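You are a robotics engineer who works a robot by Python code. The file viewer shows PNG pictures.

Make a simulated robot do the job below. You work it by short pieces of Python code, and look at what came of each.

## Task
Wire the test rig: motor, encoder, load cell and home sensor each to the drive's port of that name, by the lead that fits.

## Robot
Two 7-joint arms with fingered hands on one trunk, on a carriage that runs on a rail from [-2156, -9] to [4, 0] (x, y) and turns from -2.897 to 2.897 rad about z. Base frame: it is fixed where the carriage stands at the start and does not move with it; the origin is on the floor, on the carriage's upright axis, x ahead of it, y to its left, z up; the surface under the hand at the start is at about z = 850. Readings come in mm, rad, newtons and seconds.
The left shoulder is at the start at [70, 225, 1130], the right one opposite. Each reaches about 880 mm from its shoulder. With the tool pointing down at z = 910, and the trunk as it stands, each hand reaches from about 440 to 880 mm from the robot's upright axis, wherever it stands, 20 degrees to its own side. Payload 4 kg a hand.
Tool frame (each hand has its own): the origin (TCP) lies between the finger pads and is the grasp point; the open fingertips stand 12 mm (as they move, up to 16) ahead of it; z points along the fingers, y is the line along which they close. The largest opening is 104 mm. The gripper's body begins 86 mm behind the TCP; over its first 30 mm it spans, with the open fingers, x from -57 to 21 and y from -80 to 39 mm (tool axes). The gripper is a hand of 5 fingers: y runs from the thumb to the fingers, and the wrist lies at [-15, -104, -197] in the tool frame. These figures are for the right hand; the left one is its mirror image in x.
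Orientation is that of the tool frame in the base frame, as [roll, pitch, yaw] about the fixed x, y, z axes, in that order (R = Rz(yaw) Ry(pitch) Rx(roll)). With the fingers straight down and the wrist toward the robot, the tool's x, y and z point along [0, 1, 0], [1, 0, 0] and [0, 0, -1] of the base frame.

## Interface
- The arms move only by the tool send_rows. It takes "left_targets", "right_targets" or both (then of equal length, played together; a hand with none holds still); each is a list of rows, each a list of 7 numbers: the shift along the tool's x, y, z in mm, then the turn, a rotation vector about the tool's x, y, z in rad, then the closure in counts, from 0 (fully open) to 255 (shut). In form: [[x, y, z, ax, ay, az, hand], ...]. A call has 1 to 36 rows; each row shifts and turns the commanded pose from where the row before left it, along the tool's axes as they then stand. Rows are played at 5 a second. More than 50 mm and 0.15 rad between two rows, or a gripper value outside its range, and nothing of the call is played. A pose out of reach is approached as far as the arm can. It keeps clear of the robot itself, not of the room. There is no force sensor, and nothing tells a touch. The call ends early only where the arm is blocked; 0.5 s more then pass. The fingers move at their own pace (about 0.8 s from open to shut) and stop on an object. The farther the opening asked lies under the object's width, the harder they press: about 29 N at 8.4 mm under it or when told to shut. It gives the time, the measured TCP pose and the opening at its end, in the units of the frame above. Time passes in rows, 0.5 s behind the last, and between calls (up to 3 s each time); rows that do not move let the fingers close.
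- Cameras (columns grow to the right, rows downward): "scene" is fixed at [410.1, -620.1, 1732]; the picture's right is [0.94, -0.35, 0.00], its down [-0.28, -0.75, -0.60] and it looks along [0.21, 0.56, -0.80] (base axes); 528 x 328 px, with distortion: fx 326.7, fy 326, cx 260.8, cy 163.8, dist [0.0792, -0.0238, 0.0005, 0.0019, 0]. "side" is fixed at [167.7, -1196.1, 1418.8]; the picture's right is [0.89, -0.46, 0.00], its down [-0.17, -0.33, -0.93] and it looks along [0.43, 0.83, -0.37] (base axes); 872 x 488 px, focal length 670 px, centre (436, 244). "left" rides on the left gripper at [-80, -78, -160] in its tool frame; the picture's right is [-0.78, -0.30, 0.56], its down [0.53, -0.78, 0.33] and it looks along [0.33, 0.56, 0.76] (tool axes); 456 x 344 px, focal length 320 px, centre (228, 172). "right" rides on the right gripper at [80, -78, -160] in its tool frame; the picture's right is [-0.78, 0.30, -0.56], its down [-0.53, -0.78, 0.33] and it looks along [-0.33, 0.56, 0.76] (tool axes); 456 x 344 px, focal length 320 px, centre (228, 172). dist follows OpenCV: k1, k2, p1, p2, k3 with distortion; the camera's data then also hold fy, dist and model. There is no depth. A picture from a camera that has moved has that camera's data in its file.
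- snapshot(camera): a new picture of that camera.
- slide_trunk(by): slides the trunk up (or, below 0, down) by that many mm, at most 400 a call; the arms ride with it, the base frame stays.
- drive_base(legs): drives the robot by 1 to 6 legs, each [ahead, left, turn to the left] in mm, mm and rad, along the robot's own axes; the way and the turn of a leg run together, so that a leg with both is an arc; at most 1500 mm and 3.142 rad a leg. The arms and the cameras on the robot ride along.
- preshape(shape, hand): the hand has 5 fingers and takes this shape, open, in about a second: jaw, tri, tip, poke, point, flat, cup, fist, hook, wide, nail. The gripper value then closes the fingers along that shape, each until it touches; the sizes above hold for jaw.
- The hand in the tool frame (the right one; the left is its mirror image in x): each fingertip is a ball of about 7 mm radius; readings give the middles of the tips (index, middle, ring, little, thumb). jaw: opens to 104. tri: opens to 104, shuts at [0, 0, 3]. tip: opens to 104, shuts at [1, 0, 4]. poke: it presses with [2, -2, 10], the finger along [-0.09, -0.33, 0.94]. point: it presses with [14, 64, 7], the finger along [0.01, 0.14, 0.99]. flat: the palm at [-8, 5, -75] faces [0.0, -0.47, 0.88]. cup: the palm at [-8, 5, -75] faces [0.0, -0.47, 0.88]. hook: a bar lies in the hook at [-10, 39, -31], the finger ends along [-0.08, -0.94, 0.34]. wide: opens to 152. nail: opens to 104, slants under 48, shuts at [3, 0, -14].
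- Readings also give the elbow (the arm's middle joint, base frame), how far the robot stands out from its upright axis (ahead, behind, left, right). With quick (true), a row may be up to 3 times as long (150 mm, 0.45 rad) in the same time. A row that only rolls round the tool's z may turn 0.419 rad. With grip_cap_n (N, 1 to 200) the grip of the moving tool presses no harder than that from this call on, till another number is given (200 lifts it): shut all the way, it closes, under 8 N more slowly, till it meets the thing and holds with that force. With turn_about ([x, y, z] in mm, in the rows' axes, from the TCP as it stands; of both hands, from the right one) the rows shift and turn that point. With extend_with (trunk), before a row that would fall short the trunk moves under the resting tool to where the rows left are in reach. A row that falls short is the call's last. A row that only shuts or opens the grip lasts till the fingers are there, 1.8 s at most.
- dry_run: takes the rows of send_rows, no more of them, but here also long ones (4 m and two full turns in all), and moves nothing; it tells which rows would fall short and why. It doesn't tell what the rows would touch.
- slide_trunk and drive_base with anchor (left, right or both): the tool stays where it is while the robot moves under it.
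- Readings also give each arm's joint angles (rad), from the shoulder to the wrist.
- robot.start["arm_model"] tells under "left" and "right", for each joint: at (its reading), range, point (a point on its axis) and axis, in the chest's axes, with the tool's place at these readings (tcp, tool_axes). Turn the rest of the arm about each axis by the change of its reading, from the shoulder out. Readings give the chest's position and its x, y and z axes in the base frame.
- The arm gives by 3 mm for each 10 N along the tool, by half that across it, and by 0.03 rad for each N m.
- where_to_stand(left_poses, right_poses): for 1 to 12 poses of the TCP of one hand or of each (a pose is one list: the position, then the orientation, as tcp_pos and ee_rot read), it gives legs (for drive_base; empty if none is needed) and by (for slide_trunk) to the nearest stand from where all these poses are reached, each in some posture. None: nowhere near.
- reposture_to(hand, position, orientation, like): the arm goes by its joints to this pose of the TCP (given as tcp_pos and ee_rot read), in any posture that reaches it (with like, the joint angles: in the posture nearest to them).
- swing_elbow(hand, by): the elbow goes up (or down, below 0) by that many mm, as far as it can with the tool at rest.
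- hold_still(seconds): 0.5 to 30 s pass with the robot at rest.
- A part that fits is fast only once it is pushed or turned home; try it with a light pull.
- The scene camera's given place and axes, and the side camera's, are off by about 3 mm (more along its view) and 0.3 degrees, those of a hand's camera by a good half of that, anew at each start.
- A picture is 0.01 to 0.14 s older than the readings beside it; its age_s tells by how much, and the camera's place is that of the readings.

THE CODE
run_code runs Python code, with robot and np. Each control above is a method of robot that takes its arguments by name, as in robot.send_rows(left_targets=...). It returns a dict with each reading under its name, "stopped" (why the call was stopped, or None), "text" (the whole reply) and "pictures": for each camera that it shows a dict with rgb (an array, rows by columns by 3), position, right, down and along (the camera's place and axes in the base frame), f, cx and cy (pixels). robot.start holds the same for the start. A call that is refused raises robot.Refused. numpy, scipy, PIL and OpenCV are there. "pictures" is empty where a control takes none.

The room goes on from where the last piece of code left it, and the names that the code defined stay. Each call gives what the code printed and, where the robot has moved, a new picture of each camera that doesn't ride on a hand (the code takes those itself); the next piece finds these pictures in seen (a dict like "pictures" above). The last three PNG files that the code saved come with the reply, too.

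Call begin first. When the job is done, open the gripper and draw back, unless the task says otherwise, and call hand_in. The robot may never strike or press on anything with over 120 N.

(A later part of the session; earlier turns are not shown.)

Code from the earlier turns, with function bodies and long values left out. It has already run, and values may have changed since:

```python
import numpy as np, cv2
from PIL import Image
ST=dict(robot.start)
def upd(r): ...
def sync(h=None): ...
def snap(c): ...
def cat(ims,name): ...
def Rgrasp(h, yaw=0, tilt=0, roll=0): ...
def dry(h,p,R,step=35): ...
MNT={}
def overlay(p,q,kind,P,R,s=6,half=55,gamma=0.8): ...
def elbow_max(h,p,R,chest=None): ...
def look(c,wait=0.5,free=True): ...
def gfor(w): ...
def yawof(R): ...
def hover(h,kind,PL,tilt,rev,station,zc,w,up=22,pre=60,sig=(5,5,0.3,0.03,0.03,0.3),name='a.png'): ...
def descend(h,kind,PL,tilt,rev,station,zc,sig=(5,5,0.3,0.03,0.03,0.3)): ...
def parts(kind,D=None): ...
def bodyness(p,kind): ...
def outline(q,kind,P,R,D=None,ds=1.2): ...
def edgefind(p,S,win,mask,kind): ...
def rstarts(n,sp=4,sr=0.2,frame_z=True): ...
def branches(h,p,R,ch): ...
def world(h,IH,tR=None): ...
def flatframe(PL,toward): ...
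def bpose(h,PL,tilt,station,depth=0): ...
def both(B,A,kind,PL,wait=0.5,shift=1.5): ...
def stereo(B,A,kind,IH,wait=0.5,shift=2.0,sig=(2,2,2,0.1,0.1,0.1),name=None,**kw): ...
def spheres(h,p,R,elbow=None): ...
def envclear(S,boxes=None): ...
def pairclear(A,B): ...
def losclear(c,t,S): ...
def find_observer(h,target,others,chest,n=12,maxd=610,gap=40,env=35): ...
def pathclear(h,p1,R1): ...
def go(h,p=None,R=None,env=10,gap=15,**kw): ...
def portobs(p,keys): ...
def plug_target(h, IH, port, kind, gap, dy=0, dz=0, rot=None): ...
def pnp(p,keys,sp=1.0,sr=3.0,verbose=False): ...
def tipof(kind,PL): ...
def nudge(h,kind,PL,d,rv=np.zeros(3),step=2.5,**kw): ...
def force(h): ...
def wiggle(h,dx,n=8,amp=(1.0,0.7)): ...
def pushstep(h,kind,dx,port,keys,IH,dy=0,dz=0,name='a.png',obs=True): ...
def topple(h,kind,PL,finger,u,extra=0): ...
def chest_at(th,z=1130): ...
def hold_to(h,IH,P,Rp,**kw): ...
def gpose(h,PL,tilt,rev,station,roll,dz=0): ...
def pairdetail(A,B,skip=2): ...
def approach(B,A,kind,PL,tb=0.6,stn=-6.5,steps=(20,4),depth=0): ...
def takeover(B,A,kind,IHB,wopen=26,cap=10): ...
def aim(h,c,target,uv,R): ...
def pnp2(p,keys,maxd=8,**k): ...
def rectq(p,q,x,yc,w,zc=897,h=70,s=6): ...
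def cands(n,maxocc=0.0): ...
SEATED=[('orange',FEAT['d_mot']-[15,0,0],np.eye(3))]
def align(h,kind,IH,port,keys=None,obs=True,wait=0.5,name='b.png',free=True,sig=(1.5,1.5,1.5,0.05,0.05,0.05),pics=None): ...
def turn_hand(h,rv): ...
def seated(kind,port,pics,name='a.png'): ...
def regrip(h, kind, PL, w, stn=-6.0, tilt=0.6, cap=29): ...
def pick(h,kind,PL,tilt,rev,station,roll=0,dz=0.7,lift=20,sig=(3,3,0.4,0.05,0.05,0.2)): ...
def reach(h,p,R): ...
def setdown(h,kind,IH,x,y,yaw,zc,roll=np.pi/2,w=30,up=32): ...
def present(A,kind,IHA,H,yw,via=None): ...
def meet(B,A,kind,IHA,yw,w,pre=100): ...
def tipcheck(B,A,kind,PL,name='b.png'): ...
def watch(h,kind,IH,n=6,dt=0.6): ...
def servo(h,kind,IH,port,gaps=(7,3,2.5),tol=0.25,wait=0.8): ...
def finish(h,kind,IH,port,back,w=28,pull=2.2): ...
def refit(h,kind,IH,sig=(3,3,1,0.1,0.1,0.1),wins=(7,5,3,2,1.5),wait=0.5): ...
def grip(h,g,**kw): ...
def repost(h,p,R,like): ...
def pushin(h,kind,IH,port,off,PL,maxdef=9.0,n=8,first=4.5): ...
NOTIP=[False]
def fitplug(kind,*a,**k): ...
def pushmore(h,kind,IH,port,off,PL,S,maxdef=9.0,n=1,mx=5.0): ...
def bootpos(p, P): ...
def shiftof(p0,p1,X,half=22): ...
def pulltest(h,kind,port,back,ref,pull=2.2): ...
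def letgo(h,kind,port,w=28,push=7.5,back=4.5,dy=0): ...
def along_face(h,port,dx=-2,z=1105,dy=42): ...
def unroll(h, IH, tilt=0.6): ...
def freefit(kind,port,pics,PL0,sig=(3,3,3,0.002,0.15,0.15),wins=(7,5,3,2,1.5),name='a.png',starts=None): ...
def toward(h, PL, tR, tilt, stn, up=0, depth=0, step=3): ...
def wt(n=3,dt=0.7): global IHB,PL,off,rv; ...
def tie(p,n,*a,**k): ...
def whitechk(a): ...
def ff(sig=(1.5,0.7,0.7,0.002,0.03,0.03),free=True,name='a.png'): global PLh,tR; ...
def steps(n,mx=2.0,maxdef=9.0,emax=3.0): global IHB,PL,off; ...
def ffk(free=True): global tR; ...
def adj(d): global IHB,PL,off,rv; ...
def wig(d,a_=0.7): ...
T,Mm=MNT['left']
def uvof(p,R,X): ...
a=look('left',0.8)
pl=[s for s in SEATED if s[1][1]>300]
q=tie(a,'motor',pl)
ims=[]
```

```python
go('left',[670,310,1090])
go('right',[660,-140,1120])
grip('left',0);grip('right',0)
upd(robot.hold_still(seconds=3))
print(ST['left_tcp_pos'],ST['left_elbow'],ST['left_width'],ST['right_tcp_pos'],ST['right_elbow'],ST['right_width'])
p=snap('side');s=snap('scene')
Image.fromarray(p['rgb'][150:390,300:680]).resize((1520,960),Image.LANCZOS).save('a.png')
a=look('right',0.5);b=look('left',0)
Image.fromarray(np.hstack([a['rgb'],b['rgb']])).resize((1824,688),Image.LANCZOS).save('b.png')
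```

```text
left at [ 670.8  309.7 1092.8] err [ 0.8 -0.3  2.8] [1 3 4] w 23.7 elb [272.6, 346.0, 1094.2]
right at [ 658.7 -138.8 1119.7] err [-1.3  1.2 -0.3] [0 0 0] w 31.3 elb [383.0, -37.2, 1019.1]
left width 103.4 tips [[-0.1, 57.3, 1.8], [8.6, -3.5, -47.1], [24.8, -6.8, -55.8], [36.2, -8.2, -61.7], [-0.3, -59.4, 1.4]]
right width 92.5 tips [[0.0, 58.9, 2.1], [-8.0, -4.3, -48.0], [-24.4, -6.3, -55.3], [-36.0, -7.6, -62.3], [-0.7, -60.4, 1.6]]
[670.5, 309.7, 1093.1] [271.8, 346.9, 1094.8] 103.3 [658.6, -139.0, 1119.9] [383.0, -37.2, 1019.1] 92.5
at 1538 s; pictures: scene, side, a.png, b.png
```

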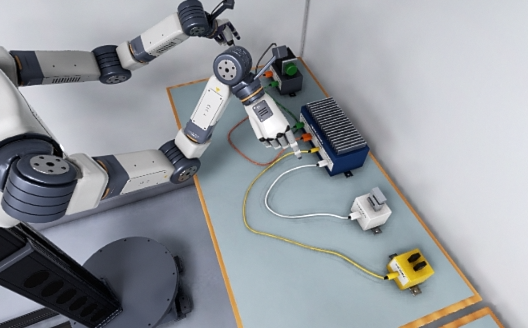

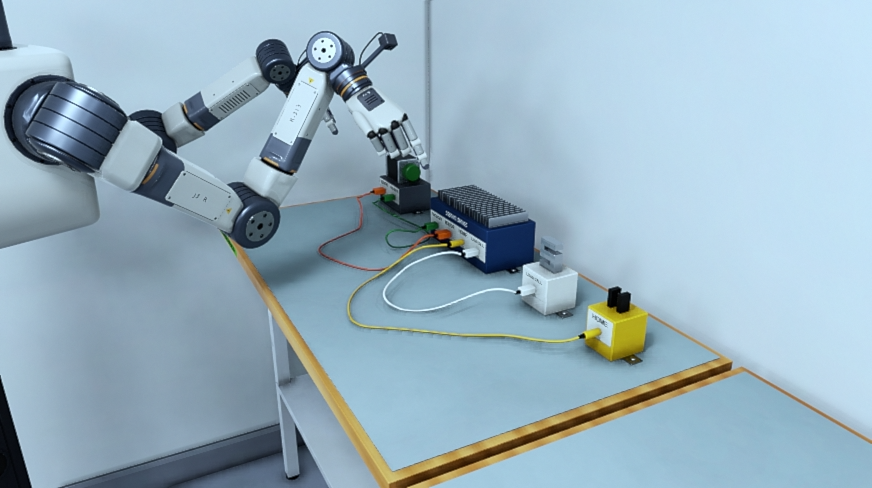

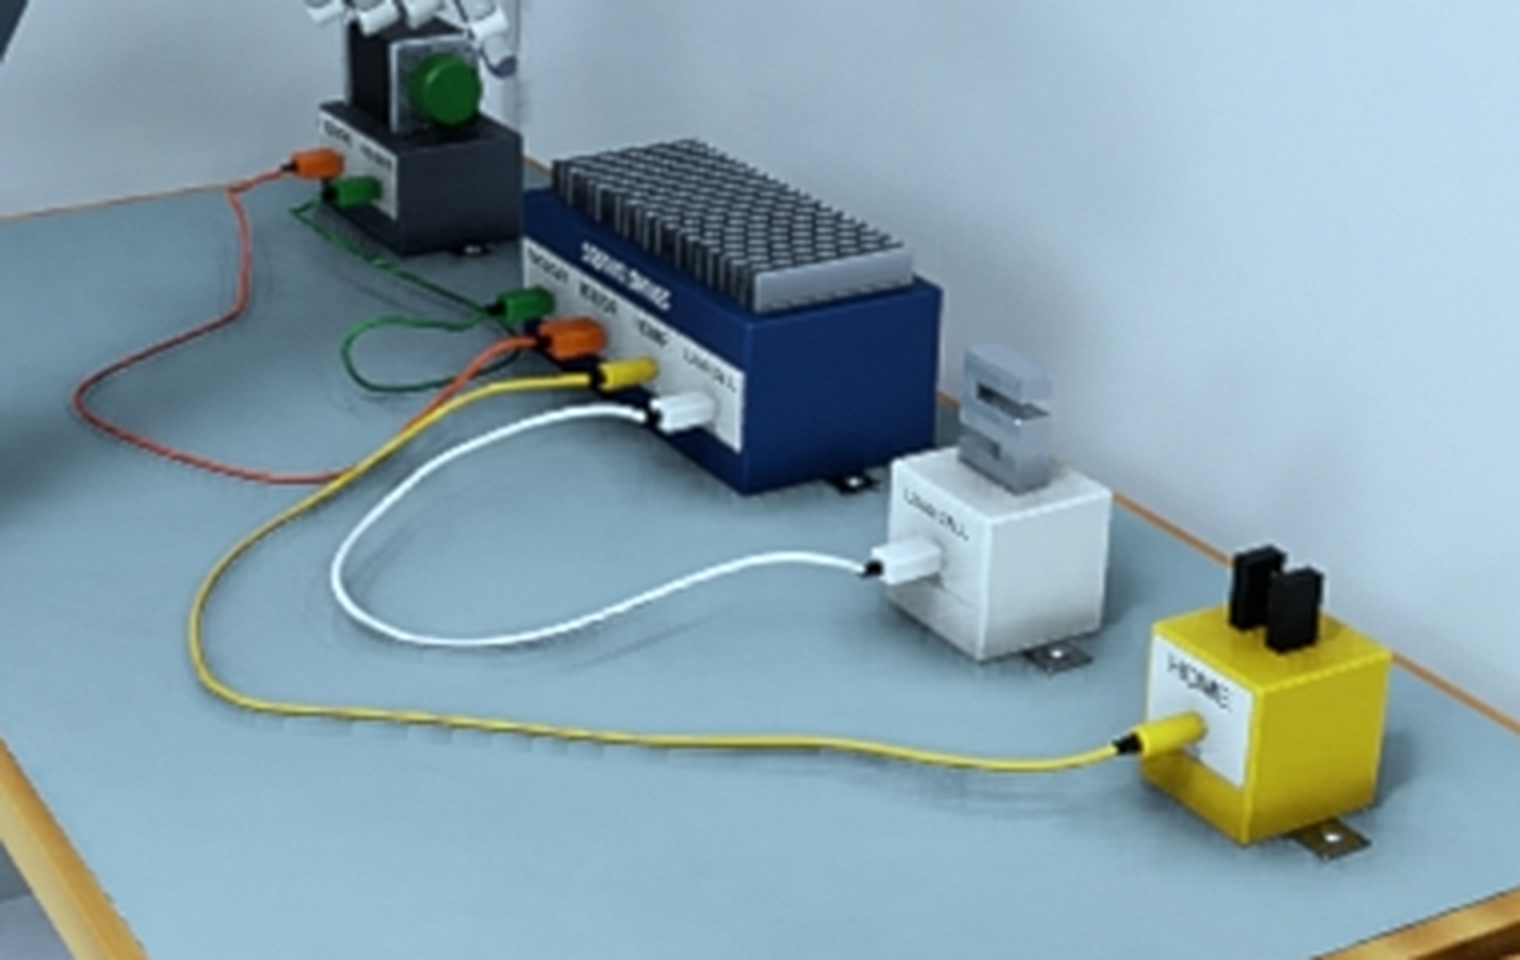

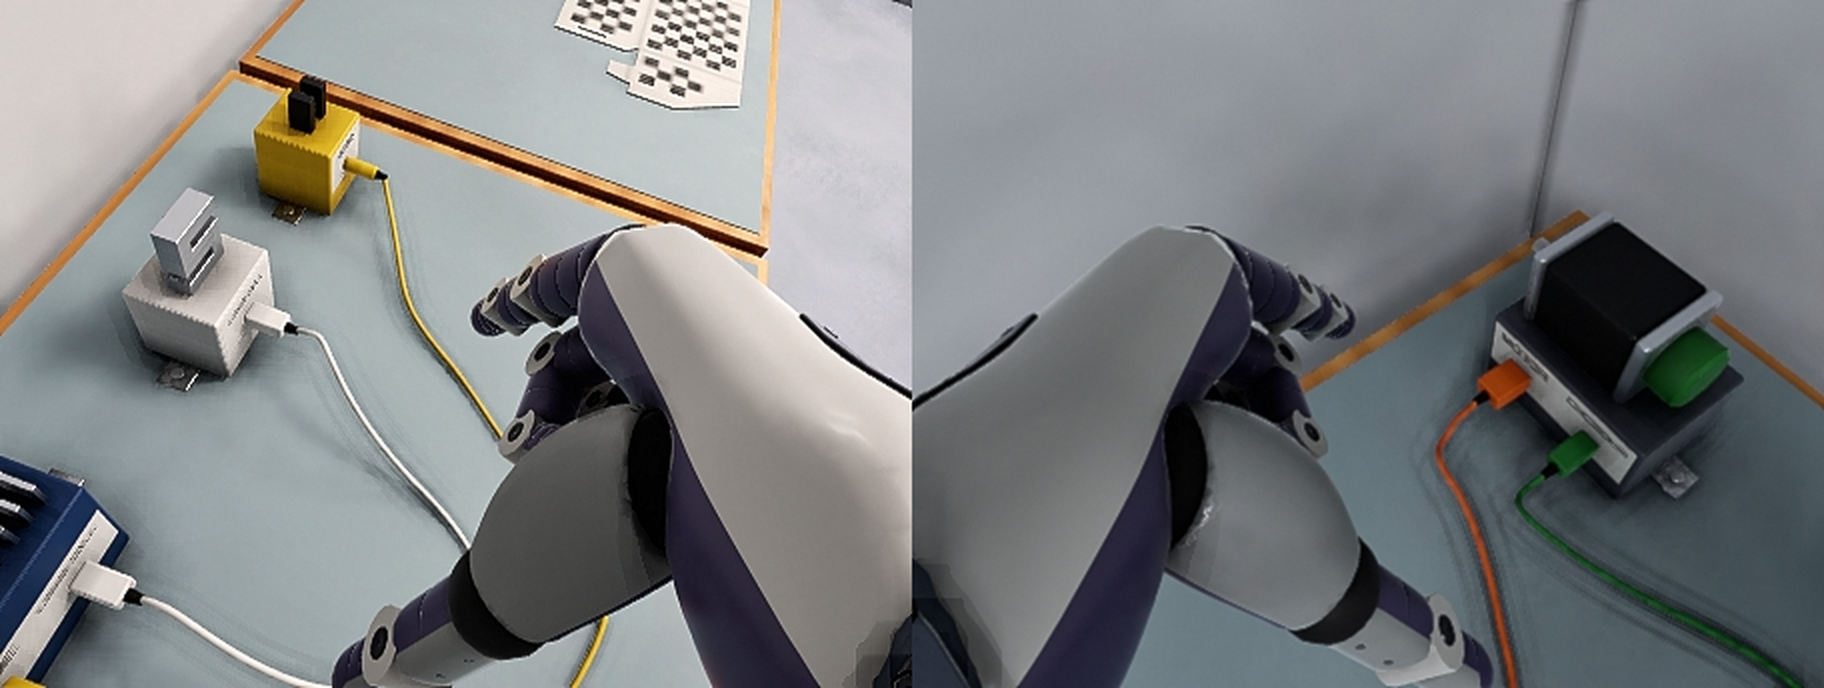

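Request:
hand_in()

```text
Handed in.
```

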